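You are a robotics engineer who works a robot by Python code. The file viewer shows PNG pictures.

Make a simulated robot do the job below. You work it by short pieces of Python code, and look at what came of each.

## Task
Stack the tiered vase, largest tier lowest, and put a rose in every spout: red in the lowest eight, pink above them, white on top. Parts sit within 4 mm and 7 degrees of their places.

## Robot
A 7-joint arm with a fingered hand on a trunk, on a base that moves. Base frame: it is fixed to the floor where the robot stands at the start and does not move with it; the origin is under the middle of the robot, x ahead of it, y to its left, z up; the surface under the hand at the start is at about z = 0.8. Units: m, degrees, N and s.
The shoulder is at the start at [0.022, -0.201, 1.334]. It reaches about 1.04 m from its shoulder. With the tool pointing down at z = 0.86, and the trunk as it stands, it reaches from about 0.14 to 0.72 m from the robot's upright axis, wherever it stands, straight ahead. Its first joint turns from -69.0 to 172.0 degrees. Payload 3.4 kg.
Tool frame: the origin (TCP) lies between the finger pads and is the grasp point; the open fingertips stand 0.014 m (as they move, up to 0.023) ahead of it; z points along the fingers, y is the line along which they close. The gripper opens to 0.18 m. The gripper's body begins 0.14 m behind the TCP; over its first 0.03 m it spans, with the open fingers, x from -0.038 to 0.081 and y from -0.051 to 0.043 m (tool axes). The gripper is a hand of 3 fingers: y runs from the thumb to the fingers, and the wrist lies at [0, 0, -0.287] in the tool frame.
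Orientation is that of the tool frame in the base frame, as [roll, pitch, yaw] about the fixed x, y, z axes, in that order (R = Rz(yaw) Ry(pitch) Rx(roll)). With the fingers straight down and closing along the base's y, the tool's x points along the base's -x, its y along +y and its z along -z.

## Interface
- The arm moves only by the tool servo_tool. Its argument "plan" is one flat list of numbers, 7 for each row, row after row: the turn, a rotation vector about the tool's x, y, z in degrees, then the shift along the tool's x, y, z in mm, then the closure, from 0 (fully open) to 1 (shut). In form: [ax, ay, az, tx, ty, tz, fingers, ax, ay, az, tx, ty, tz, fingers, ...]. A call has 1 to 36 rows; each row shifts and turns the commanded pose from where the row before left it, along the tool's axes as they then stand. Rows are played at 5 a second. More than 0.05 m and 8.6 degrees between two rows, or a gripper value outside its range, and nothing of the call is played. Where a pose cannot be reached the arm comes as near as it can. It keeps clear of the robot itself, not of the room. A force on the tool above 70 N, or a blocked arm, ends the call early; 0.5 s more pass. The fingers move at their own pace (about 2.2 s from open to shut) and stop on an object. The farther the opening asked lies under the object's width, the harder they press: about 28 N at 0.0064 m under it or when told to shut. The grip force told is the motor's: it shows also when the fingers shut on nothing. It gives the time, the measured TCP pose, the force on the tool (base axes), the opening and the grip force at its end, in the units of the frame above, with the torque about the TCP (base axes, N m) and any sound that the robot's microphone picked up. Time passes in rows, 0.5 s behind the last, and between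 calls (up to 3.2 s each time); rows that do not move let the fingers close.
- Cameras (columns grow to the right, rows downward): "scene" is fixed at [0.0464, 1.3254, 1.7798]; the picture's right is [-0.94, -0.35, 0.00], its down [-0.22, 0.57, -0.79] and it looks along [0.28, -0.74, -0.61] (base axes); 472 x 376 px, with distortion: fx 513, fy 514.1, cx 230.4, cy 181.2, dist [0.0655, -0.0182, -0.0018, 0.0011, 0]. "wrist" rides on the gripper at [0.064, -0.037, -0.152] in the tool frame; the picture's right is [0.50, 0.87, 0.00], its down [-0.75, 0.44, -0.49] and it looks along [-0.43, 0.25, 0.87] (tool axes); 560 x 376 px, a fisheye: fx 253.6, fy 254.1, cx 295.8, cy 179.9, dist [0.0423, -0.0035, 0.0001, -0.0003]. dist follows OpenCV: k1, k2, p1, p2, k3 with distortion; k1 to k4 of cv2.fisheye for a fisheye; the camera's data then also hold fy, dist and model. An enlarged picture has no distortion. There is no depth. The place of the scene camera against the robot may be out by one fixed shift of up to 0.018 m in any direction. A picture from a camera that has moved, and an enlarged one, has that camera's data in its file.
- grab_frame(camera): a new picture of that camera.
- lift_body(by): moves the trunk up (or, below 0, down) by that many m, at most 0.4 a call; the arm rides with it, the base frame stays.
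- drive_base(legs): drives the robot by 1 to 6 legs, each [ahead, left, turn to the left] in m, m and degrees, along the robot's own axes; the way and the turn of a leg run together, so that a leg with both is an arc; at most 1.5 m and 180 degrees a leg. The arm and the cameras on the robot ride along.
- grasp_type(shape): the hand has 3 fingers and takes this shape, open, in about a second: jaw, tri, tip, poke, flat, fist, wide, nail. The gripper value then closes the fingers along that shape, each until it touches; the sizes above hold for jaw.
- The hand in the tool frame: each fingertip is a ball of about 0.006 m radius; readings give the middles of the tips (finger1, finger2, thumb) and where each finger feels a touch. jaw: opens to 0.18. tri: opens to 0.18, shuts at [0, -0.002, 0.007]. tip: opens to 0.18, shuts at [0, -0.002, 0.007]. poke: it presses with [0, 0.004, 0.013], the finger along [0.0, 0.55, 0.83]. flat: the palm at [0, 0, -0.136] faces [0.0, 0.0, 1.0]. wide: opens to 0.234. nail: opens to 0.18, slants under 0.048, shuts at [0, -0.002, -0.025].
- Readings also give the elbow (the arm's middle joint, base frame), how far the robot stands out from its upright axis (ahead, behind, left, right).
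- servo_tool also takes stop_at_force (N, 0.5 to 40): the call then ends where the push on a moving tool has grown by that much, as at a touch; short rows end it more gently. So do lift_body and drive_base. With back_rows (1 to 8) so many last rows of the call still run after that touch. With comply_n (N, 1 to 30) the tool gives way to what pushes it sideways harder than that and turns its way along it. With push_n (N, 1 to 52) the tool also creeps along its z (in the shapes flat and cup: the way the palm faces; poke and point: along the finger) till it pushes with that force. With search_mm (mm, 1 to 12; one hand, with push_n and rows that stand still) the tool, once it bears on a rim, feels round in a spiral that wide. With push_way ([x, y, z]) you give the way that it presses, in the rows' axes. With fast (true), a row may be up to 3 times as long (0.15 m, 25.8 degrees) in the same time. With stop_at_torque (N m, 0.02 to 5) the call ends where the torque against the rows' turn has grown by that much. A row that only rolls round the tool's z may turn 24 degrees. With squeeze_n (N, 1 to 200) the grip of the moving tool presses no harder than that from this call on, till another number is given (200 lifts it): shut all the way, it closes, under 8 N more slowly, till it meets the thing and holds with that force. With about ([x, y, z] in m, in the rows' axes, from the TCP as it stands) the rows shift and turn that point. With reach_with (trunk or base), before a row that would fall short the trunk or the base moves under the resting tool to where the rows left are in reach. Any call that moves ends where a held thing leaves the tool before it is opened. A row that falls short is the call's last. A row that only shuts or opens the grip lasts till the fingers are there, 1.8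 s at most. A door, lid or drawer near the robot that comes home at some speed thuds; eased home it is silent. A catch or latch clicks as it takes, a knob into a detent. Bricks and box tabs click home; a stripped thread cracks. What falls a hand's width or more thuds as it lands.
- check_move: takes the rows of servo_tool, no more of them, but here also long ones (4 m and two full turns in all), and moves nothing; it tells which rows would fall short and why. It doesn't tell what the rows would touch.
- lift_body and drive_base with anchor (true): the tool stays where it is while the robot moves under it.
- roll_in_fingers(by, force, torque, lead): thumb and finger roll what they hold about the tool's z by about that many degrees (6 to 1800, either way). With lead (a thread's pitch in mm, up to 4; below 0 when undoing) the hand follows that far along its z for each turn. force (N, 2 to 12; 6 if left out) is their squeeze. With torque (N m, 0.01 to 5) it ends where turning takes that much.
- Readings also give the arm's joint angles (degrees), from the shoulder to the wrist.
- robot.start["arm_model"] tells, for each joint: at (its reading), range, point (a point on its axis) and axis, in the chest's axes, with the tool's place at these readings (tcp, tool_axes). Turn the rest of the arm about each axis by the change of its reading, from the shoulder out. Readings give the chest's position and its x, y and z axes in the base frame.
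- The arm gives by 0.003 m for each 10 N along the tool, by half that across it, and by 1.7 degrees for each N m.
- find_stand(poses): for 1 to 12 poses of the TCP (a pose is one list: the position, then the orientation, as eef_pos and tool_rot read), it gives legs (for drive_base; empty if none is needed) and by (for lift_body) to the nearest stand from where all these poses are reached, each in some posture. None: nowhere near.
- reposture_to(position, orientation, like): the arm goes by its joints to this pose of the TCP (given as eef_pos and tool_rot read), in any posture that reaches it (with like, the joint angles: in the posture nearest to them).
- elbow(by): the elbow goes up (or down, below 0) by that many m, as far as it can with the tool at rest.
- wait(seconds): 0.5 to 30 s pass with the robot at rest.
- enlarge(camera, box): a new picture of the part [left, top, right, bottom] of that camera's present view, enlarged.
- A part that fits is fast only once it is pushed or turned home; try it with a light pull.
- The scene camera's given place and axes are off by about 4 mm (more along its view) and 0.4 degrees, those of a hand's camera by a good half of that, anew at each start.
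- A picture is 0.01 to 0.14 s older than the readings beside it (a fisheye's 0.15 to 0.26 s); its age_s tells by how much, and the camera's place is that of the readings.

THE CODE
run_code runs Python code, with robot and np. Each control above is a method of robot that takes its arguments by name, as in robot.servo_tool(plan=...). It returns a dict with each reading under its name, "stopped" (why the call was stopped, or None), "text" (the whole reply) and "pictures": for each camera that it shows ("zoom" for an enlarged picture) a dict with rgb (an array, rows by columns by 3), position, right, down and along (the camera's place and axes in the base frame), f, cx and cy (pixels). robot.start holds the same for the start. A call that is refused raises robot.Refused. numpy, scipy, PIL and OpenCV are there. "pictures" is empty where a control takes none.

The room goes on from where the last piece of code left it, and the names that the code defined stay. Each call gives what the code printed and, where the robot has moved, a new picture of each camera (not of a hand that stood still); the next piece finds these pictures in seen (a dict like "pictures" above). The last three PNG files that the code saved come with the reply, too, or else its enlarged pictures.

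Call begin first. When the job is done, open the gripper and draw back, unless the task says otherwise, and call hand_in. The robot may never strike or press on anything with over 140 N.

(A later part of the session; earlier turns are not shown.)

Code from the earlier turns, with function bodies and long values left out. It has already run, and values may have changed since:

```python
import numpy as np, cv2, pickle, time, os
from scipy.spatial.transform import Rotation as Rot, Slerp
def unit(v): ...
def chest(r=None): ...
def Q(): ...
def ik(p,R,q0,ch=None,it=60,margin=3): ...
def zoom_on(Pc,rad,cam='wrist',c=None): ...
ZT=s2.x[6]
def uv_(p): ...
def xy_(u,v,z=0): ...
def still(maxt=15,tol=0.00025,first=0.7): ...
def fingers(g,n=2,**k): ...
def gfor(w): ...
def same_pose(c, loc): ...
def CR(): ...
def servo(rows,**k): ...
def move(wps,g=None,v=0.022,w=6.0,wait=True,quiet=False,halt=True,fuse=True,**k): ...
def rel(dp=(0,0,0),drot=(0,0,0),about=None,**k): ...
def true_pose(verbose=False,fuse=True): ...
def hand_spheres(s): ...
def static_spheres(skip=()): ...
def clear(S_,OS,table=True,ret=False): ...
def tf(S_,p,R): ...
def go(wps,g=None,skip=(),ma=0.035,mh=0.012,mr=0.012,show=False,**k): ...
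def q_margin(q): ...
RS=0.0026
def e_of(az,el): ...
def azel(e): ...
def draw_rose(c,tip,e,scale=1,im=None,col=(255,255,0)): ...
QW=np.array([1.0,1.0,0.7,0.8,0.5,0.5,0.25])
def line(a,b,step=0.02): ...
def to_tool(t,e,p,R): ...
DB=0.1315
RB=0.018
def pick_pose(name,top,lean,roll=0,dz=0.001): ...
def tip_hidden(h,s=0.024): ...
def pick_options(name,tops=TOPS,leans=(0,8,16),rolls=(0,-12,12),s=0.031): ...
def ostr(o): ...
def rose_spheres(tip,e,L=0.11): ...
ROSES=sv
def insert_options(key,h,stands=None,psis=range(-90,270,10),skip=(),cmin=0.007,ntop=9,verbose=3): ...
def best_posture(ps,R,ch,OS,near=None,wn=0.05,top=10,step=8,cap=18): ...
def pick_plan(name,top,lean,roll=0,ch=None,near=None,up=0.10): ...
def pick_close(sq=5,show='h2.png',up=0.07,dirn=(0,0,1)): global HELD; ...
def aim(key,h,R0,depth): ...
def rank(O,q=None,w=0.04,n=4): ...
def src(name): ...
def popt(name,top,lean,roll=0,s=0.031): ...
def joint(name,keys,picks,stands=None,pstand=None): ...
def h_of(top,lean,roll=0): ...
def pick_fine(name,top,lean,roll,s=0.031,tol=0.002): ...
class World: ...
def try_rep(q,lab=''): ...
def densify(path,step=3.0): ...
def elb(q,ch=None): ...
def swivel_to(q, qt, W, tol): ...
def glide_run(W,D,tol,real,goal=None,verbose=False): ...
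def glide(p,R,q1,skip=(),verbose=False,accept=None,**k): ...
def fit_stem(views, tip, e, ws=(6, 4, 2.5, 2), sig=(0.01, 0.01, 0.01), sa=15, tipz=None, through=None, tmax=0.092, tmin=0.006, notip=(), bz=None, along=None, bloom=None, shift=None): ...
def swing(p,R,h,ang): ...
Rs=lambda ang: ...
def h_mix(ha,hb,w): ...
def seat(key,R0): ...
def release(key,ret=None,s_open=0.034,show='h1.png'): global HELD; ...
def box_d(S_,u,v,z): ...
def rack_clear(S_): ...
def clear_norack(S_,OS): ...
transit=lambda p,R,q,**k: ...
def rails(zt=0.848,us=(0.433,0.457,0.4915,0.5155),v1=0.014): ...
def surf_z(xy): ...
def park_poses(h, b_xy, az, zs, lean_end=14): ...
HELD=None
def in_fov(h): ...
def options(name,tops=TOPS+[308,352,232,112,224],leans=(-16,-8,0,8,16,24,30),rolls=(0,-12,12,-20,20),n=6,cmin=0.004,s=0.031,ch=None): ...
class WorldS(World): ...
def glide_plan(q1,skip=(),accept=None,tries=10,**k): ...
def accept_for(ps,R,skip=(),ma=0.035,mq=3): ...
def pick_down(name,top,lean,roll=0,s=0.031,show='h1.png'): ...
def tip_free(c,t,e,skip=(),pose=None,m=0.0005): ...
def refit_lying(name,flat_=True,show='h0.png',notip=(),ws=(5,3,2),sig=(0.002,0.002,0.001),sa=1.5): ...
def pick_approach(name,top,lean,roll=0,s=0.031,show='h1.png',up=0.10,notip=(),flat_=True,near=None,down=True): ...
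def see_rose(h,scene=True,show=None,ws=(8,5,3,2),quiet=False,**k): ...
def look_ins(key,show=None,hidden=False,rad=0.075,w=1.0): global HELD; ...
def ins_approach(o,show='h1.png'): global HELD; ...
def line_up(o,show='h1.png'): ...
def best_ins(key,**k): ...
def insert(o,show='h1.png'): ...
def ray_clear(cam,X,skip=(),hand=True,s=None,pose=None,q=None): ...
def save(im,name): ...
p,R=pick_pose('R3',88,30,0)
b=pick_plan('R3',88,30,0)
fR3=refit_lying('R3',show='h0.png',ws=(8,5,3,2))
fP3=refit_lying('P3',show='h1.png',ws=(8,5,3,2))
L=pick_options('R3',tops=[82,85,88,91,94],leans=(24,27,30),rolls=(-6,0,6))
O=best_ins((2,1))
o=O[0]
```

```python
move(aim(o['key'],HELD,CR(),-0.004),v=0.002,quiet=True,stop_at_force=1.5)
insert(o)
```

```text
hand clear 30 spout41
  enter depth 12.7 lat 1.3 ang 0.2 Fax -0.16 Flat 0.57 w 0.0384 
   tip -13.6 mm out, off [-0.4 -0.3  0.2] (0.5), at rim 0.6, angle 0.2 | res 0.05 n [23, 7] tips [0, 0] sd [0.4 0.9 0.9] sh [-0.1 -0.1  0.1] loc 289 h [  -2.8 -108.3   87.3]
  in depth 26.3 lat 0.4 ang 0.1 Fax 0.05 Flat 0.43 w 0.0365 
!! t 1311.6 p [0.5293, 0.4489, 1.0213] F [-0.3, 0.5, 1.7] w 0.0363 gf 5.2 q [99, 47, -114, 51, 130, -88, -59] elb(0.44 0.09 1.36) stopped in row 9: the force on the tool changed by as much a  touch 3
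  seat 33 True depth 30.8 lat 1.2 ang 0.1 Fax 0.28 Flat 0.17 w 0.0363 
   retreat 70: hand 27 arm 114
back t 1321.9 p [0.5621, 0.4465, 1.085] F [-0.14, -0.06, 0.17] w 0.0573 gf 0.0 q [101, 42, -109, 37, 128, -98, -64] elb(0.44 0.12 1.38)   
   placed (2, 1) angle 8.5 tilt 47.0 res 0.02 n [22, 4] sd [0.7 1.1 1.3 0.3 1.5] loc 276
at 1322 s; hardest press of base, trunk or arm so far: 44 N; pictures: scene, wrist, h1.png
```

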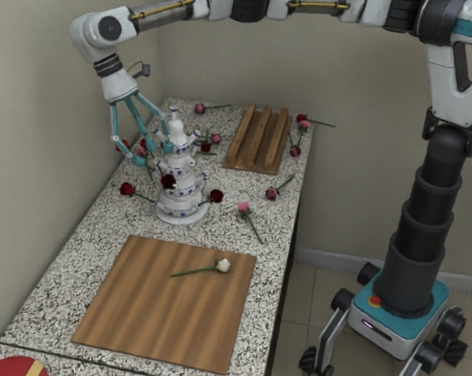

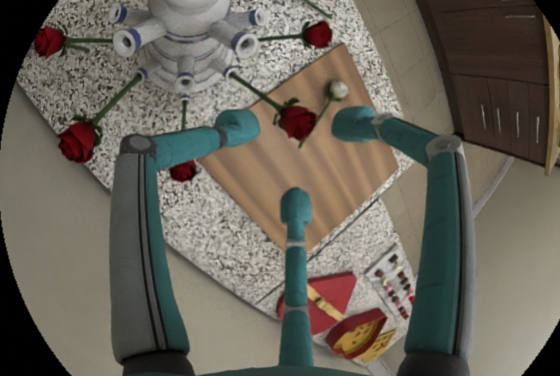

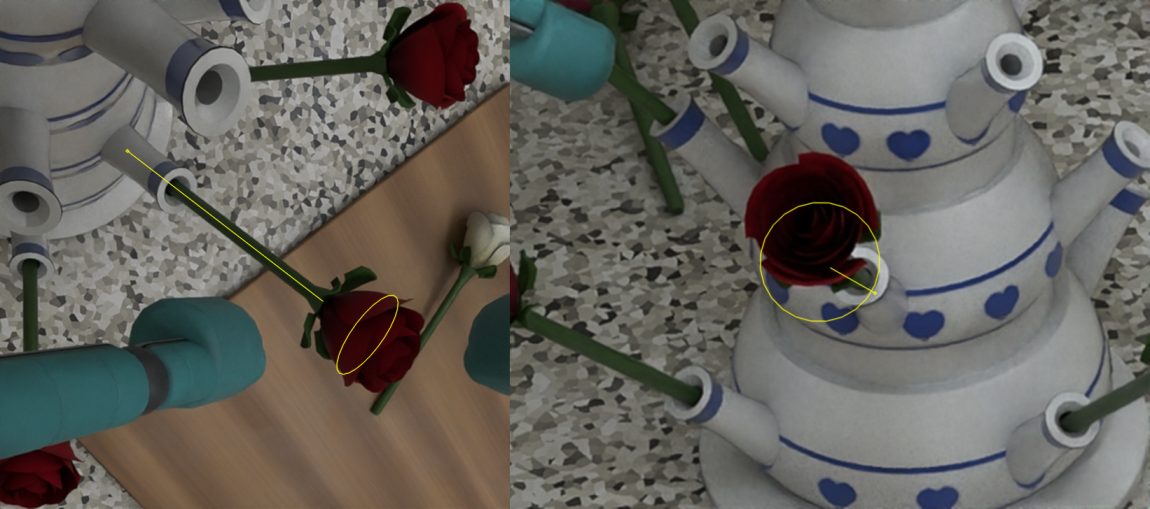

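```python
def fine_options(name,s=0.029,tops=range(0,360,6),leans=(-16,-8,0,6,12,18,24,30),rolls=(-18,-12,-6,0,6,12,18),dzs=(0.001,0.003),n=8,lowmin=0.003,ownmin=0.003):
    OS=static_spheres((name,)); r=ROSES[name]; zs=r.get('zs',ZT); H=hand_spheres(s); Hc=hand_spheres(0.024); st_=rose_spheres(r['tip'],r['e'])[:-2]; out=[]
    b=r['tip']+r['e']*DB; keep=np.linalg.norm(OS[0][:,:3]-b,axis=1)<0.42; OS=(OS[0][keep],[x for x,k in zip(OS[1],keep) if k])
    for top in tops:
        for lean in leans:
            for roll in rolls:
                for dz in dzs:
                    p,R=pick_pose(name,top,lean,roll,dz); A=tf(H,p,R); low=(A[:,2]-A[:,3]).min()-zs
                    if low<lowmin-0.002: continue
                    B=tf(Hc,p,R); own=(np.linalg.norm(B[:39,None,:3]-st_[None,:,:3],axis=2)-B[:39,None,3]-0.003).min()
                    if own<ownmin: continue
                    c=clear(np.vstack([A,B]),OS,table=False)
                    if c[0]<0: continue
                    c=min(c,clear(np.vstack([tf(H,p-R[:,2]*d,R) for d in (0.012,0.025,0.045,0.07,0.10)]),OS,table=False),key=lambda c:c[0])
                    h=to_tool(r['tip'],r['e'],p,R); out.append(dict(top=top,lean=lean,roll=roll,dz=dz,c=c[0],what=c[1],low=low,own=own,vis=tip_hidden(h),fov=in_fov(h),h=h,p=p,R=R))
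    for x in out: x['sc']=min(x['c']*1000,10)+min(x['own']*1000,6)*0.5+min(x['low']*1000,4)-(x['dz']-0.001)*700+(2.5 if x['vis']>3 and x['fov']>5 else 0)
    out.sort(key=lambda x:-x['sc'])
    for x in out[:n]: print('  ',name,'%.1f'%x['sc'],ostr(x),'dz %.0f fov %.0f'%(x['dz']*1000,x['fov']))
    return out
t0=time.time(); F4=fine_options('P4'); print(time.time()-t0); F1=fine_options('R1',n=5); F8=fine_options('R8',n=5)
```

```text
P4 11.5 top 228 lean 24 roll -6: 6 rack (low 1 own 4 vis 5) dz 1 fov 114
   P4 11.4 top 6 lean 12 roll -12: 3 rack (low 3 own 6 vis 12) dz 1 fov 237
   P4 11.1 top 6 lean 12 roll -6: 2 R5 (low 5 own 6 vis 12) dz 1 fov 237
   P4 10.8 top 240 lean 18 roll -12: 6 rack (low 2 own 6 vis -1) dz 1 fov 144
   P4 10.6 top 258 lean 12 roll -12: 4 R5 (low 4 own 11 vis -0) dz 1 fov 187
   P4 10.5 top 252 lean 12 roll -12: 3 R5 (low 4 own 9 vis -2) dz 1 fov 175
   P4 10.3 top 18 lean 6 roll -12: 1 R5 (low 4 own 11 vis 5) dz 1 fov 233
   P4 10.2 top 0 lean 12 roll -12: 3 R5 (low 2 own 4 vis 11) dz 1 fov 242
2.255851984024048
   R1 9.8 top 114 lean 12 roll -6: 2 backwall (low 4 own 3 vis 25) dz 1 fov 20
   R1 9.8 top 354 lean 12 roll -6: 2 backwall (low 4 own 3 vis 8) dz 1 fov 239
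   R1 7.3 top 234 lean 12 roll -6: 2 backwall (low 4 own 3 vis 2) dz 1 fov 132
   R8 7.2 top 108 lean 18 roll -6: 0 rack (low 3 own 3 vis 21) dz 1 fov 36
   R8 7.2 top 348 lean 18 roll -6: 0 rack (low 3 own 3 vis 5) dz 1 fov 231
at 1322 s; hardest press of base, trunk or arm so far: 44 N; pictures: none, as the robot has not moved
```

```python
pk=(228,23,-5); p,R=pick_pose('P4',*pk); b=pick_plan('P4',*pk); print(b); fingers(gfor(2*(0.029-0.006)))
glide(p-R[:,2]*0.10,R,b[2],accept=accept_for(line(p-R[:,2]*0.1,p),R,('P4',)))
fP4=refit_lying('P4',flat_=False,show='h0.png'); fR5=refit_lying('R5',show='h1.png',ws=(6,4,3,2))
```

```text
(np.float64(8.599263927908881), np.float64(21.292516809787244), array([ 63.6844,   7.8631,  97.7484, 120.7839, -42.2705, -93.7075, -18.6134]), array([ 58.8392,   7.7363, 104.7035, 107.6048, -35.5234, -81.7066, -13.8312]), np.float64(0.1326203348838771))
     plan 0: 2 legs 57 steps worst 2 []
glide(66s) t 1365.0 p [0.5504, -0.0377, 0.9183] F [0.17, 0.29, -0.05] w 0.0466 gf 0.0 q [63, 8, 95, 122, -42, -96, -17] elb(0.32 0.22 1.14)   
   refit: bloom shift [ 1.2 -0.4 -1.2] no tip in (1,) {'res': 0.05, 'n': [29, 12], 'tips': [1, 0], 'sd': array([0.6, 0.2, 0.6, 0.2, 0.3]), 'wid': 5.4, 'sh': array([ 0., -0.,  0.])} loc 253
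   refit: bloom shift [ 2.6 -6.4 -1.5] no tip in () {'res': 0.06, 'n': [16, 22], 'tips': [1, 1], 'sd': array([0.3, 0.3, 0.4, 0.2, 0.2]), 'wid': 5.2, 'sh': array([-0. ,  0.1, -0.1])} loc 252
at 1365 s; hardest press of base, trunk or arm so far: 44 N; pictures: scene, wrist, h0.png, h1.png
```

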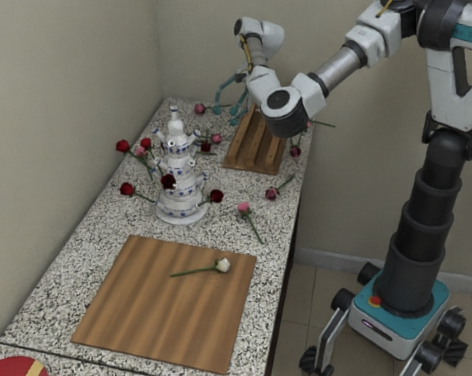

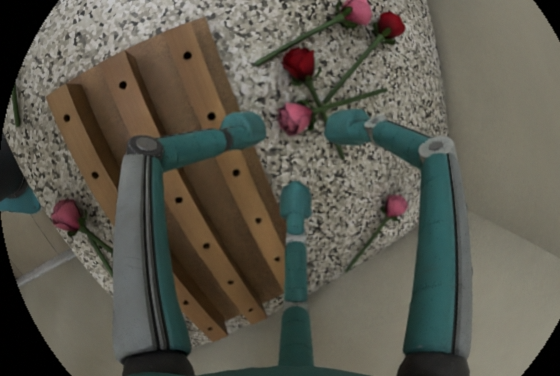

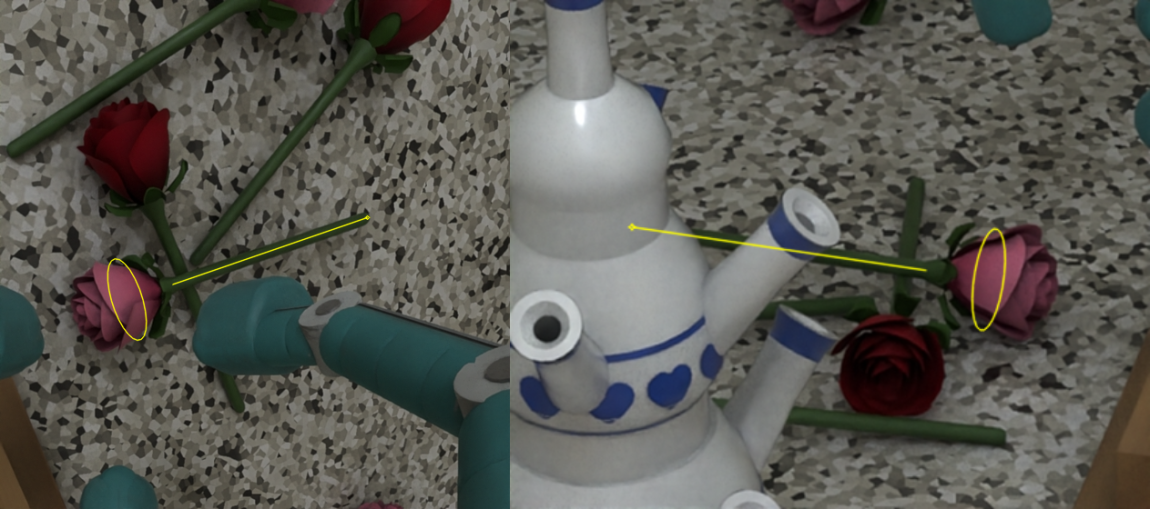

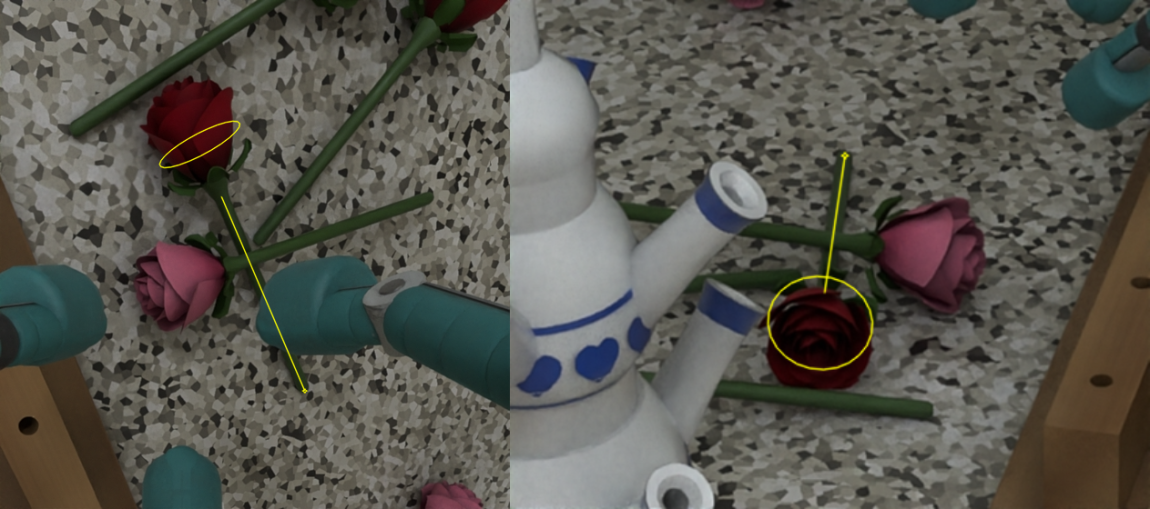

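```python
ROSES['P4'].update(tip=fP4[0],e=fP4[1]); ROSES['R5'].update(tip=fR5[0],e=fR5[1])
r=ROSES['R1']; l=true_pose()[2]; c=same_pose(zoom_on(r['tip']+r['e']*0.07,0.10),l)
t,e,info=fit_stem([c],r['tip'],r['e'],ws=(6,4,3,2),sig=(0.005,0.005,0.001),sa=2,bz=(ZT+RB,0.0004),tipz=(ZT+RS,0.0005),along=0.002); print('R1',(t+e*DB-r['tip']-r['e']*DB)*1000,info); im1=draw_rose(c,t,e); fR1=(t,e)
r=ROSES['P2']; c=same_pose(zoom_on(r['tip']+r['e']*0.07,0.10),l)
t,e,info=fit_stem([c],r['tip'],r['e'],ws=(6,4,3,2),sig=(0.005,0.005,0.001),sa=2,bz=(ZT+RB,0.0004),tipz=(ZT+RS,0.0005),along=0.002); print('P2',(t+e*DB-r['tip']-r['e']*DB)*1000,info); fP2=(t,e)
save(np.hstack([im1,draw_rose(c,t,e)]),'h0.png')
pick_down('P4',*pk,s=0.029)
```

```text
R1 [-0.5033 -0.5639 -0.1338] {'res': 0.04, 'n': [29], 'tips': [1], 'sd': array([0.3, 0.2, 0.5, 0.2, 0.3]), 'wid': 5.4, 'sh': array([0., 0., 0.])}
P2 [-0.1361 -0.2272  0.3032] {'res': 0.05, 'n': [29], 'tips': [1], 'sd': array([0.3, 0.2, 0.5, 0.2, 0.3]), 'wid': 5.2, 'sh': array([0., 0., 0.])}
   clear 6 R5 low 4 own 3
err [-1.2  1.   1.3] [0.1 0.  0.3] t 1373.1 p [0.5909, -0.0321, 0.8243] F [0.36, 0.42, -0.06] w 0.0466 gf 0.1 q [58, 7, 102, 109, -35, -84, -12] elb(0.31 0.20 1.11)   
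   off by [-0.4 -0.8  0.1] loc 113
at 1375 s; hardest press of base, trunk or arm so far: 44 N; pictures: scene, wrist, h0.png, h1.png
```

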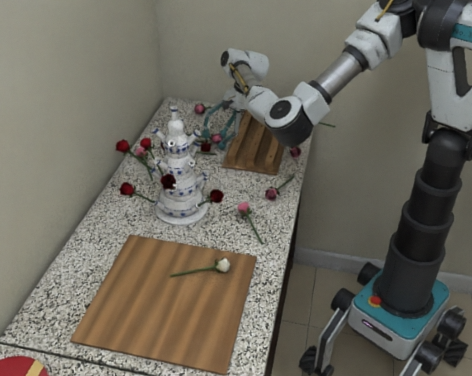

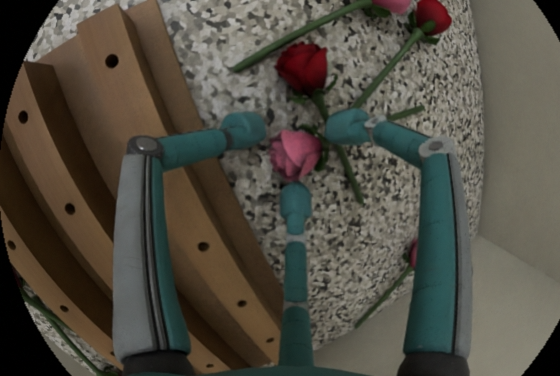

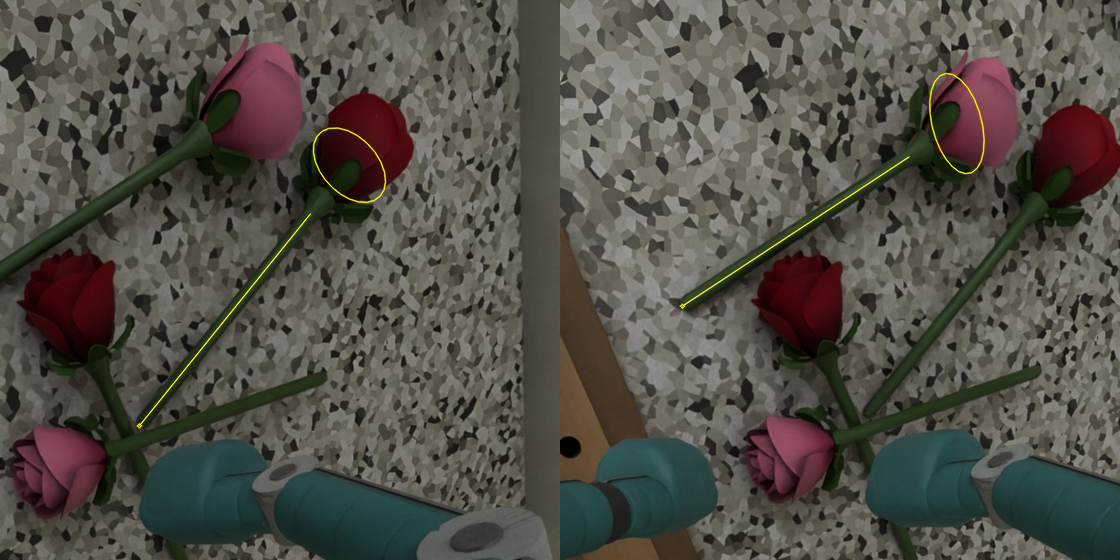

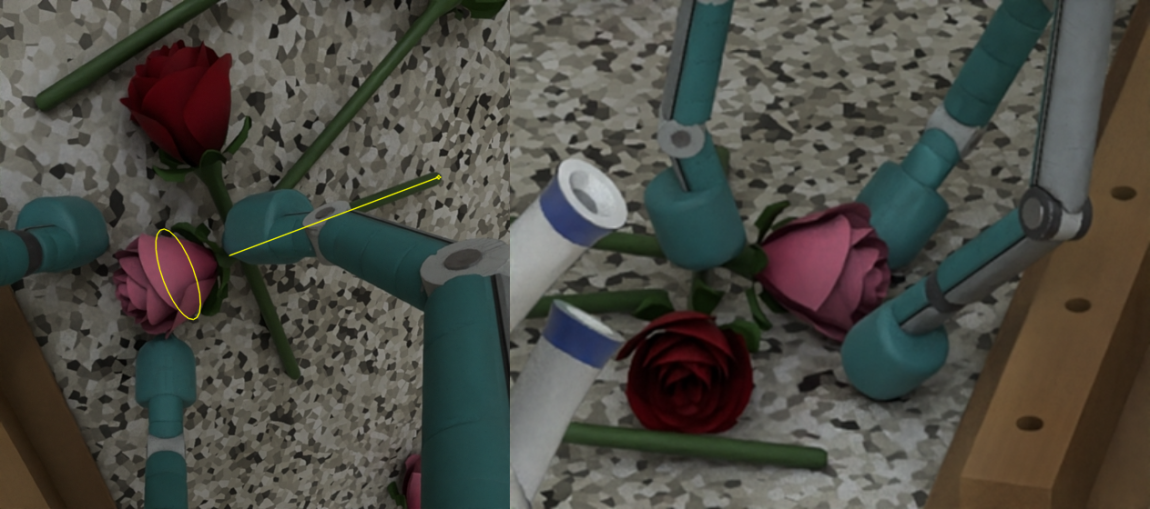

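```python
ROSES['R1'].update(tip=fR1[0],e=fR1[1]); ROSES['P2'].update(tip=fP2[0],e=fP2[1])
pick_close(dirn=unit(-CR()[:,2]+[0,0,1]),up=0.08,show=None)
def lay_pose(h,bxy,az,zs=None,roll=0):
    zs=ZT if zs is None else zs; e=e_of(az,6.8); tip=np.array([*bxy,zs+RB])-e*DB
    b=unit(np.array([0,0,1.])-h[1]*h[1][2]); w=unit(np.array([0,0,-1.])+e*e[2]); w=Rot.from_rotvec(np.radians(roll)*e).apply(w)
    R=np.stack([e,w,np.cross(e,w)],1)@np.stack([h[1],b,np.cross(h[1],b)],1).T; return tip-R@h[0],R,tip,e
def lay_search(us,vs,daz=(-40,-20,0,20,40),n=8,keep=()):
    OS=static_spheres(); az0=azel(CR()@HELD[1])[0]; out=[]; H=hand_spheres(0.031)
    B={k:r['tip']+r['e']*DB for k,r in ROSES.items()}
    for u in us:
        for v in vs:
            for da in daz:
                bxy=xy_(u,v,0)[:2]; p,R,tip,e=lay_pose(HELD,bxy,az0+da); S_=rose_spheres(tip,e)
                if uv_(tip[:2])[1]<-0.355 or uv_(tip[:2])[0]<0.30: continue
                cr=clear(S_,OS,table=False)[0]; ch_=min(clear(tf(H,p+[0,0,z],R),OS,table=False)[0] for z in (0,0.04))
                dn=min((np.linalg.norm(S_[:,:2]-b[:2],axis=1)-S_[:,3]).min() for b in B.values())
                db=clear(S_[-1:],OS,table=False)[0]+0.0195
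                if cr<0.01 or ch_<0.01: continue
                q,ok=ik(p,R,Q())
                if not ok: continue
                out.append((min(ch_,0.03)+min(dn,0.075)+min(db,0.085)+0.0005*min(q_margin(q).min(),15)-0.0001*np.linalg.norm((q-Q())*QW),u,v,az0+da,ch_,dn,db,q))
    out.sort(key=lambda t:-t[0])
    for t in out[:n]: print('u %.2f v %.2f az %.0f hand %.0f from blooms %.0f own bloom %.0f'%(t[1],t[2],t[3],t[4]*1000,t[5]*1000,t[6]*1000),t[7].round(0))
    return out
LS=lay_search(np.arange(0.56,0.80,0.02),np.arange(-0.30,-0.08,0.02))
```

```text
closed t 1378.5 p [0.5886, -0.0326, 0.8241] F [-0.38, 0.35, 0.41] w 0.0364 gf 5.0 q [58, 7, 102, 109, -35, -85, -13] elb(0.31 0.20 1.11)   touch 3
lifted t 1385.0 p [0.5717, -0.0365, 0.9037] F [-0.33, -0.28, -0.3] w 0.0362 gf 4.7 q [62, 9, 96, 117, -42, -94, -16] elb(0.32 0.21 1.14)   touch 3
   rose in hand: tip [73.  93.2 63.8] bloom [ 0.3 -0.   6.3] res 0.06 n [16, 29] tips [1, 1] sd [0.6 0.3 0.5] sh [-0.1  0.  -0.1] loc 210
u 0.72 v -0.16 az -200 hand 36 from blooms 107 own bloom 88 [ 59.  22.  97.  73. -56. -68.  25.]
u 0.72 v -0.18 az -200 hand 37 from blooms 88 own bloom 86 [ 58.  24.  97.  73. -55. -69.  24.]
u 0.72 v -0.16 az -140 hand 33 from blooms 90 own bloom 88 [ 46.  31.  92.  70. -29. -91. -34.]
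u 0.72 v -0.16 az -220 hand 38 from blooms 100 own bloom 88 [ 61.  22.  99.  68. -69. -64.  52.]
u 0.72 v -0.18 az -220 hand 42 from blooms 86 own bloom 86 [ 61.  24.  99.  68. -67. -65.  50.]
u 0.72 v -0.18 az -140 hand 30 from blooms 88 own bloom 86 [ 45.  33.  93.  69. -28. -91. -35.]
u 0.74 v -0.16 az -220 hand 43 from blooms 105 own bloom 104 [ 61.  25.  98.  63. -69. -64.  55.]
u 0.74 v -0.18 az -220 hand 49 from blooms 94 own bloom 95 [ 60.  27.  98.  62. -68. -65.  53.]
at 1385 s; hardest press of base, trunk or arm so far: 44 N; pictures: scene, wrist, 1976_zoom.png, 1978_zoom.png, 1980_zoom.png
```

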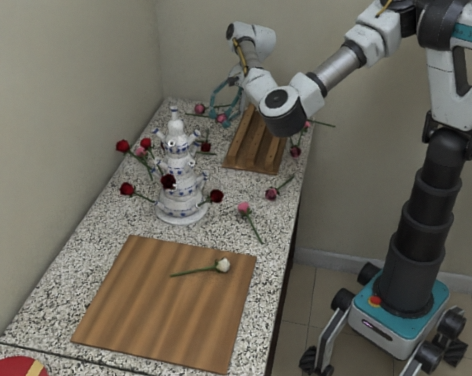

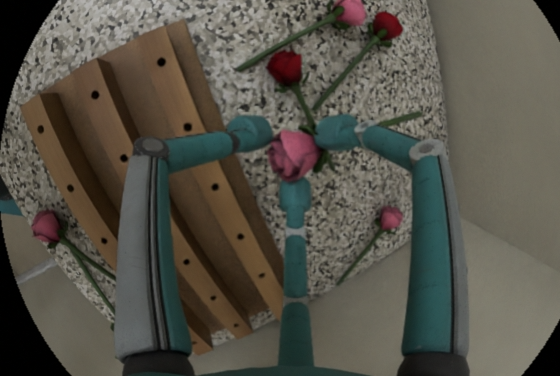

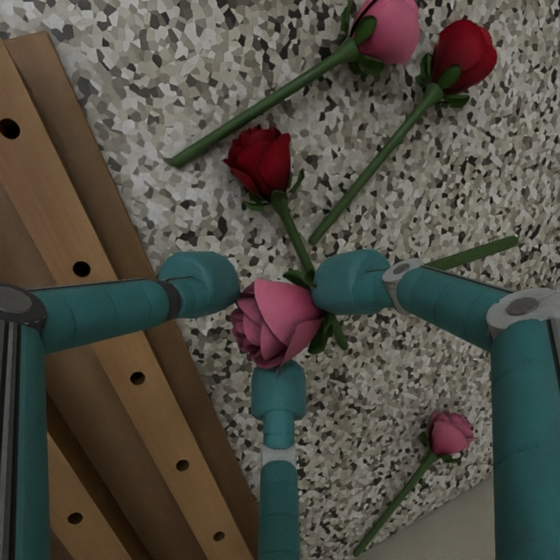

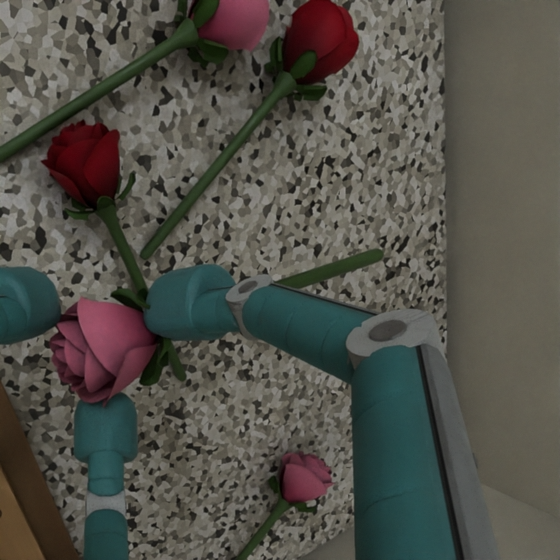

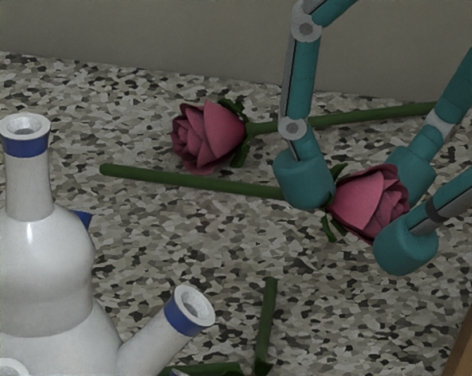

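```python
def lay_down(name,uv,az,s_open=0.032,roll=0,show='h1.png'):
    global HELD
    bxy=xy_(*uv,0)[:2]; zs=surf_z(bxy); p,R,tip,e=lay_pose(HELD,bxy,az,zs,roll); OS=static_spheres(); H=hand_spheres(s_open)
    c=clear(tf(H,p,R),OS,table=False); c2=clear(rose_spheres(tip,e),OS,table=False); assert c[0]>0.008 and c2[0]>0.005,(c,c2)
    bp=best_posture(line(p+[0,0,0.08],p),R,chest(),OS,near=Q(),wn=0.15); assert bp and bp[1]>3, bp
    glide(p+[0,0,0.08],R,bp[2],accept=accept_for(line(p+[0,0,0.08],p),R)); HELD,l,vs=see_rose(HELD,sig=(0.005,)*3,sa=3)
    p,R,tip,e=lay_pose(HELD,bxy,az,zs,roll); A=tf(H,p,R); dz=max(0.0008,zs+0.0008-(A[:,2]-A[:,3]).min()); print('   release %.1f mm up'%(dz*1000))
    move((p+[0,0,0.014],R),v=0.012,quiet=True); true_pose(); move((p+[0,0,dz],R),v=0.003,stop_at_force=2,halt=False,quiet=True)
    g=gfor(2*(s_open-0.006)); servo([[0,0,0,0,0,0,x] for x in np.linspace(0.8,g,5)]+[[0,0,0,0,0,0,g]]); HELD=None; still()
    d=unit(-CR()[:,2]+[0,0,0.3]); rel(d*0.025,v=0.004,quiet=True,stop_at_force=1.5); rel(d*0.075,v=0.012,quiet=True)
    ROSES[name]=dict(tip=tip,e=e,zs=zs); t,e,d,info=refit_lying(name,show=show,ws=(12,8,5,3,2),sig=(0.005,0.005,0.001),sa=5); ROSES[name].update(tip=t,e=e)
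lay_down('P4',(0.71,-0.165),152)
OP=options('R5',n=5); OP=options('P2',n=3)
```

```text
plan 0: 1 legs 14 steps worst 3 []
glide(7s) t 1388.7 p [0.7207, -0.0731, 0.905] F [-0.04, -0.05, -0.01] w 0.036 gf 5.5 q [63, 21, 90, 82, -60, -77, 31] elb(0.38 0.16 1.16)   touch 3
   rose in hand: tip [73.8 94.6 61.6] bloom [0.2 1.5 4.9] res 0.05 n [15, 19] tips [1, 1] sd [0.6 0.7 0.8] sh [-0.1 -0.1  0.1] loc 216
   release 3.6 mm up
   refit: bloom shift [-0.3 -2.8 -0. ] no tip in () {'res': 0.05, 'n': [29, 13], 'tips': [1, 1], 'sd': array([0.3, 0.3, 0.4, 0.2, 0.3]), 'wid': 5.3, 'sh': array([-0.2,  0. , -0.1])} loc 230
   R5 24 top 288 lean -16 roll 0: 8 P2 (low 5 own 7 vis 5) fov 271 | posture 23 arm 120 q [85, 31, 104, 79, -80, -92, 9]
   R5 24 top 288 lean -16 roll 12: 9 P2 (low 3 own 7 vis 4) fov 269 | posture 15 arm 54 q [82, 37, 105, 59, -87, -98, 25]
   R5 22 top 288 lean -8 roll 0: 5 P2 (low 8 own 7 vis 6) fov 257 | posture 28 arm 111 q [84, 23, 101, 84, -81, -87, 12]
   R5 22 top 298 lean -16 roll 12: 11 P2 (low 4 own 3 vis 9) fov 281 | posture 15 arm 54 q [82, 37, 105, 59, -87, -98, 15]
   R5 22 top 288 lean -8 roll 12: 7 P2 (low 4 own 8 vis 5) fov 256 | posture 18 arm 70 q [78, 28, 98, 64, -84, -97, 27]
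   P2 29 top 288 lean 8 roll -20: 12 R1 (low 4 own 8 vis 10) fov 234 | posture 11 arm 46 q [41, 69, -32, 53, -124, 104, 5]
   P2 28 top 278 lean 8 roll -12: 10 R1 (low 6 own 12 vis 6) fov 220 | posture 16 arm 57 q [29, 76, -32, 76, 74, -99, -146]
   P2 27 top 278 lean 8 roll -20: 10 R1 (low 5 own 12 vis 6) fov 222 | posture 11 arm 46 q [41, 69, -32, 53, -124, 104, 15]
at 1405 s; hardest press of base, trunk or arm so far: 44 N; pictures: scene, wrist, h1.png
```

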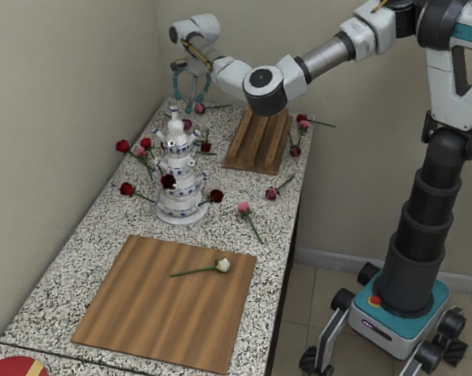

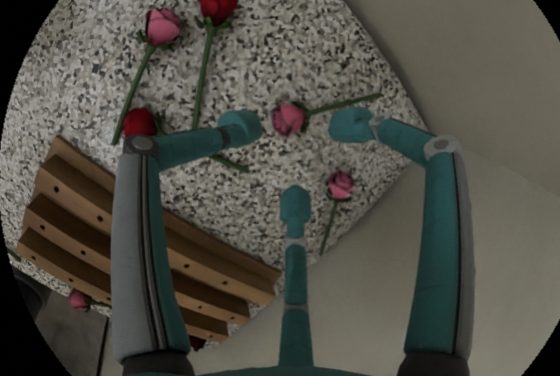

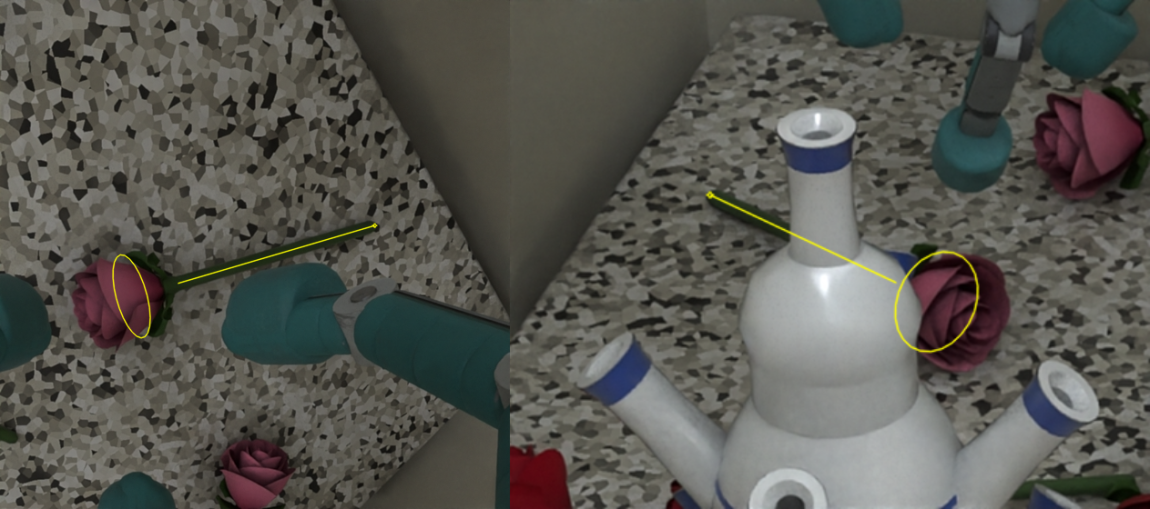

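```python
F5=fine_options('R5',n=6)
J=joint('R5',[(1,2),(2,2),(2,3)],[(288,-8,0),(12,-8,0),(288,-16,0)])
```

```text
R5 17.3 top 288 lean -16 roll 6: 9 P2 (low 3 own 7 vis 4) dz 1 fov 270
   R5 17.1 top 294 lean -16 roll 6: 9 P2 (low 3 own 4 vis 7) dz 1 fov 277
   R5 15.5 top 294 lean -8 roll 6: 7 P2 (low 5 own 5 vis 8) dz 1 fov 263
   R5 15.4 top 288 lean -8 roll 6: 6 P2 (low 4 own 7 vis 5) dz 1 fov 257
   R5 15.3 top 12 lean -16 roll -6: 7 R1 (low 3 own 7 vis 4) dz 1 fov 270
   R5 15.0 top 288 lean -16 roll 0: 8 P2 (low 1 own 7 vis 5) dz 1 fov 271
R5 top 288 lean -8 roll 0: 5 P2 (low 8 own 7 vis 6) | posture 28 arm 111 q [84, 23, 101, 84, -81, -87, 12]
    28 (1, 2) stand None psi 200 score 35: hand 17 P6, posture 23 arm 97, scene 24, q [-21, 10, -8, 125, 82, 92, 96]
    37 (2, 2) stand None psi 0 score 43: hand 27 spout42, posture 23 arm 84, scene 38, q [-10, 5, 62, 126, 106, -91, 68]
    31 (2, 3) stand None psi 200 score 38: hand 27 spout32, posture 18 arm 64, scene -12, q [-37, 10, 43, 131, 123, 12, 105]
   (2s)
R5 top 12 lean -8 roll 0: 3 P2 (low 8 own 7 vis 6) | posture 24 arm 104 q [80, 22, 98, 84, -77, -91, -71]
    31 (1, 2) stand None psi 170 score 35: hand 30 spout32, posture 9 arm 58, scene 28, q [1, -8, 8, 101, -94, -97, -163]
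    34 (2, 2) stand None psi -20 score 41: hand 23 rack, posture 20 arm 85, scene 36, q [-29, 3, 51, 129, 120, -58, -35]
    31 (2, 3) stand None psi 200 score 38: hand 37 spout43, posture 18 arm 64, scene -12, q [-37, 10, 43, 131, 123, 12, 21]
   (3s)
R5 top 288 lean -16 roll 0: 8 P2 (low 5 own 7 vis 5) | posture 23 arm 120 q [85, 31, 104, 79, -80, -92, 9]
      (1, 2) none
    37 (2, 2) stand None psi 0 score 43: hand 27 spout42, posture 23 arm 75, scene 36, q [-13, 10, 59, 118, 116, -89, 61]
    20 (2, 3) stand None psi 190 score 23: hand 16 spout32, posture 10 arm 106, scene -12, q [74, -9, 131, 133, 57, -91, 94]
   (2s)
at 1405 s; hardest press of base, trunk or arm so far: 44 N; pictures: none, as the robot has not moved
```

```python
pick_approach('R5',289,-10,4,s=0.029)
```

```text
plan 0: 1 legs 6 steps worst 37 []
glide(7s) t 1410.7 p [0.6241, 0.0085, 0.9256] F [0.25, 0.01, -0.08] w 0.0455 gf 0.1 q [78, 25, 97, 78, -77, -96, 15] elb(0.41 0.16 1.24)   
   refit: bloom shift [-0.1 -0.1 -0.1] no tip in () {'res': 0.06, 'n': [29, 27], 'tips': [1, 1], 'sd': array([0.2, 0.3, 0.4, 0.1, 0.2]), 'wid': 5.3, 'sh': array([-0.1,  0. , -0.1])} loc 234
   clear 6 P2 low 8 own 7
err [1.8 1.1 1.5] [0.2 0.  0.1] t 1418.1 p [0.608, 0.0211, 0.8244] F [-0.2, -0.13, 0.05] w 0.0455 gf 0.0 q [70, 23, 105, 75, -70, -89, 18] elb(0.40 0.16 1.19)   
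   off by [ 0.3 -0.5 -0.8] loc 80
at 1420 s; hardest press of base, trunk or arm so far: 44 N; pictures: scene, wrist, h0.png, h1.png
```

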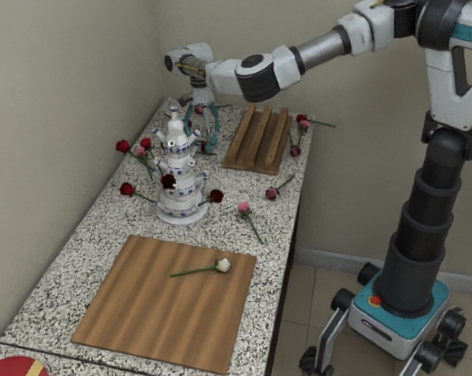

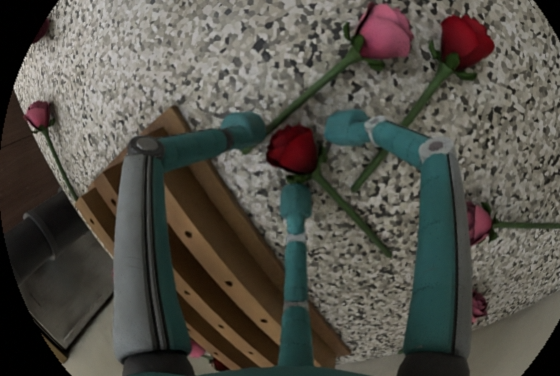

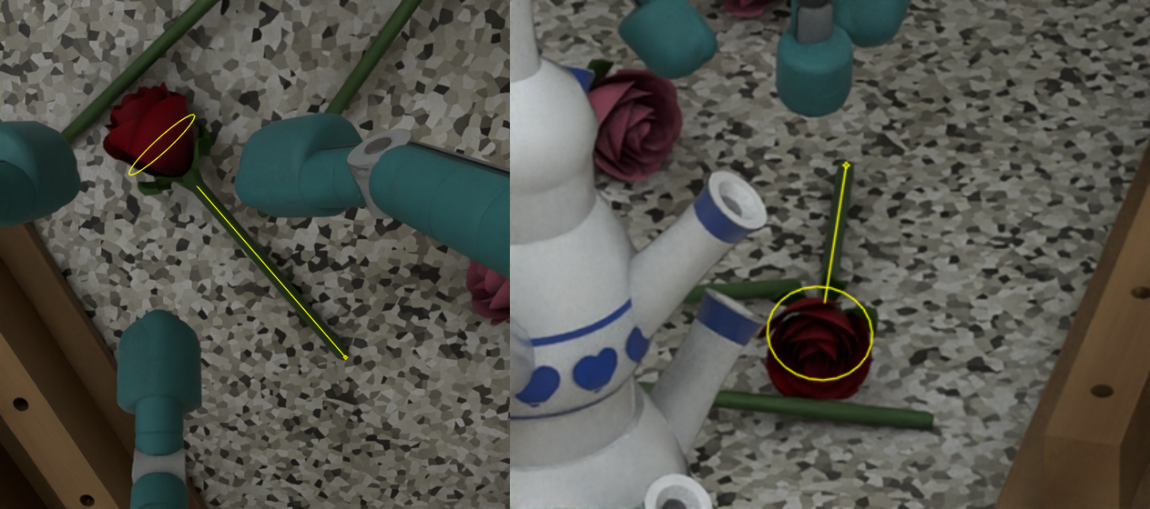

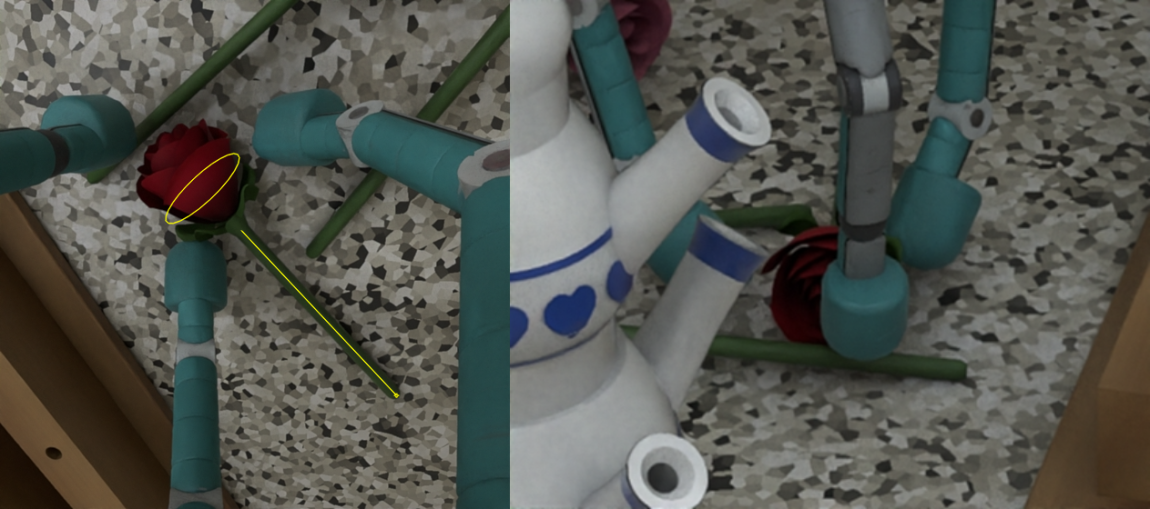

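```python
pick_close(dirn=-CR()[:,2],up=0.09,show=None)
OO={}
for key in [(1,2),(2,3),(2,2)]:
    O=insert_options(key,HELD,verbose=0,ntop=16)
    if O: OO[key]=rank(O,n=2)
o=OO[(1,2)][0] if (1,2) in OO and OO[(1,2)][0]['s2']>27 else OO[(2,2)][0]
m=ins_approach(o)
```

```text
closed t 1423.2 p [0.61, 0.021, 0.8248] F [-0.03, 0.02, -0.18] w 0.0358 gf 4.9 q [70, 23, 105, 74, -70, -89, 18] elb(0.40 0.16 1.20)   touch 3
lifted t 1430.1 p [0.6202, 0.0068, 0.9137] F [-0.04, -0.27, 0.04] w 0.0349 gf 5.1 q [77, 25, 98, 78, -76, -96, 16] elb(0.41 0.16 1.24)   touch 3
   rose in hand: tip [-38.4 124.2  -1.2] bloom [ 2.1 -0.8  4.9] res 0.05 n [32, 1] tips [1, 0] sd [0.2 1.3 1.5] sh [4.2 0.2 0.1] loc 178
    26 (1, 2) stand None psi 200 score 33: hand 15 P6, posture 23 arm 90, scene 21, q [-20, 9, -8, 123, 81, 91, 97]
    29 (2, 3) stand None psi 200 score 36: hand 23 spout32, posture 18 arm 69, scene -12, q [-37, 10, 40, 131, 114, 15, 112]
    22 (2, 3) stand None psi 190 score 26: hand 18 spout32, posture 12 arm 132, scene -12, q [75, -7, 128, 135, 48, -94, 97]
    38 (2, 2) stand None psi 0 score 43: hand 29 spout42, posture 21 arm 81, scene 37, q [-9, 5, 62, 124, 107, -92, 67]
    37 (2, 2) stand None psi -10 score 43: hand 33 spout42, posture 23 arm 84, scene 36, q [-17, 2, 59, 126, 111, -78, 59]
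     plan 0: 4 legs 51 steps worst 9 []
glide(66s) t 1466.2 p [0.3848, 0.2601, 1.0678] F [-0.35, 0.29, -0.41] w 0.0351 gf 4.7 q [-6, 3, 64, 125, 106, -96, 68] elb(0.11 -0.08 0.94)   touch 3
   rose in hand: tip [-36.4 126.5   2.6] bloom [1.2 0.6 6.5] res 0.05 n [26, 32] tips [1, 1] sd [0.2 0.5 0.5] sh [-0.1  0.2 -0.4] loc 79
   tip 14.2 mm out, off [-0.3 -0.  -0.3] (0.4), at rim 0.5, angle 0.2 | res 0.05 n [28, 33] tips [1, 1] sd [0.2 0.4 0.4] sh [-0.3  0.1 -0.4] loc 106 h [-38.2 127.    3.3]
   tip 5.8 mm out, off [2.1 0.2 1.6] (2.6), at rim 2.7, angle 1.0 | res 0.05 n [30, 33] tips [1, 1] sd [0.2 0.4 0.3] sh [-0.3  0.  -0.1] loc 114 h [-33.7 128.1   5.2]
   tip 6.4 mm out, off [-3.   0.1 -2.3] (3.7), at rim 3.9, angle 1.5 | res 0.05 n [27, 33] tips [1, 1] sd [0.2 0.4 0.3] sh [-0.1  0.  -0.1] loc 112 h [-39.7 127.2   2.9]
   tip 6.2 mm out, off [-0.9  2.2 -0.3] (2.4), at rim 2.5, angle 0.6 | res 0.06 n [29, 33] tips [1, 1] sd [0.2 0.4 0.3] sh [-0.1 -0.  -0.1] loc 85 h [-39.7 127.9   2.9]
at 1476 s; hardest press of base, trunk or arm so far: 44 N; pictures: scene, wrist, h1.png
```

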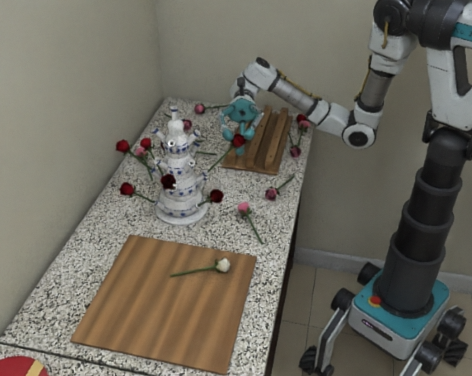

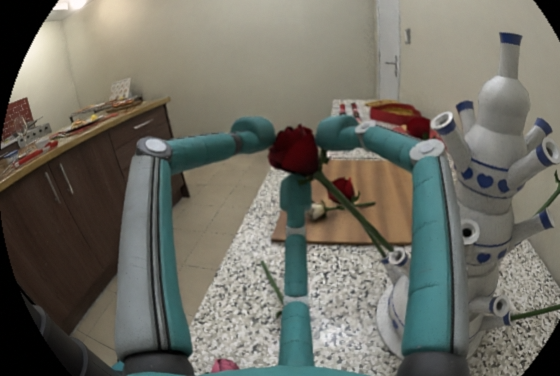

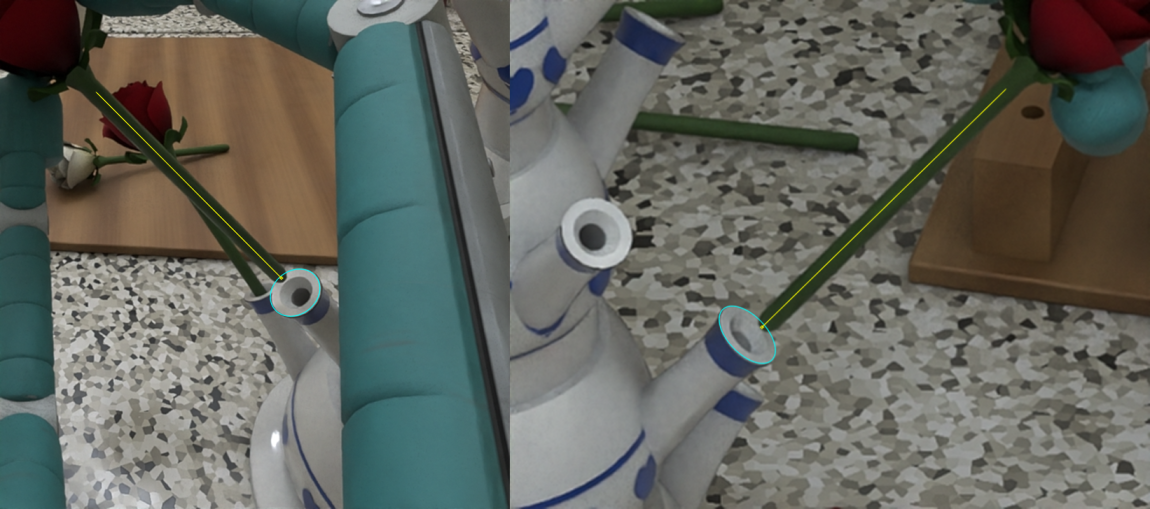

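```python
def line_up(o,show='h1.png'):
    key=o['key']
    go(aim(key,HELD,o['R'],-0.014),v=0.01,mh=0.005,mr=0.001,ma=0.03,quiet=True,stop_at_force=2)
    m=look_ins(key,w=0.6)
    for i in range(3):
        move(aim(key,HELD,o['R'],-0.006),v=0.004,quiet=True,stop_at_force=2); m=look_ins(key,show,w=1/(i+2.5))
        if m['lat']<0.0022: break
    return m
t_=np.array([-37.7,127.4,3.3])*1e-3; b_=HELD[0]+HELD[1]*DB; HELD=(t_,unit(b_-t_)); print(np.linalg.norm(b_-t_))
move(aim(o['key'],HELD,CR(),-0.004),v=0.002,quiet=True,stop_at_force=1.5)
insert(o)
OP=options('P2',n=4)
```

```text
0.1309864374848308
   hand clear 39 spout42
  enter depth 12.7 lat 0.9 ang 0.4 Fax -0.35 Flat 0.50 w 0.0351 
   tip -12.6 mm out, off [0.6 0.5 0.6] (1.0), at rim 0.9, angle 0.4 | res 0.06 n [26, 29] tips [0, 0] sd [0.7 0.7 0.8] sh [-0.2  0.  -0.1] loc 123 h [-36.8 127.7   4.4]
  in depth 27.2 lat 0.3 ang 0.4 Fax 0.51 Flat 0.16 w 0.0342 
  seat 33 False depth 32.5 lat 0.2 ang 0.4 Fax 0.21 Flat 0.39 w 0.0351 
  seat 35 False depth 33.1 lat 0.3 ang 0.2 Fax 1.52 Flat 0.23 w 0.0362 
   retreat 70: hand 28 arm 81
back t 1501.8 p [0.4516, 0.2029, 1.0077] F [-0.26, 0.17, -0.12] w 0.0562 gf 0.0 q [-10, 12, 67, 107, 111, -98, 57] elb(0.15 -0.13 0.96)   
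   placed (2, 2) angle 3.7 tilt 42.6 res 0.05 n [18, 23] sd [0.9 0.7 1.  0.5 0.2] loc 171
   P2 29 top 288 lean 8 roll -20: 12 R1 (low 4 own 8 vis 10) fov 234 | posture 11 arm 47 q [42, 69, -32, 53, -125, 104, 5]
   P2 28 top 278 lean 8 roll -12: 10 R1 (low 6 own 12 vis 6) fov 220 | posture 16 arm 57 q [33, 76, -38, 76, 76, -98, -146]
   P2 27 top 278 lean 8 roll -20: 10 R1 (low 5 own 12 vis 6) fov 222 | posture 11 arm 47 q [42, 69, -32, 53, -125, 104, 15]
   P2 27 top 288 lean 0 roll -20: 12 R1 (low 4 own 7 vis 9) fov 247 | posture 18 arm 85 q [28, 76, -28, 69, -118, 97, 14]
at 1502 s; hardest press of base, trunk or arm so far: 44 N; pictures: scene, wrist, h1.png
```

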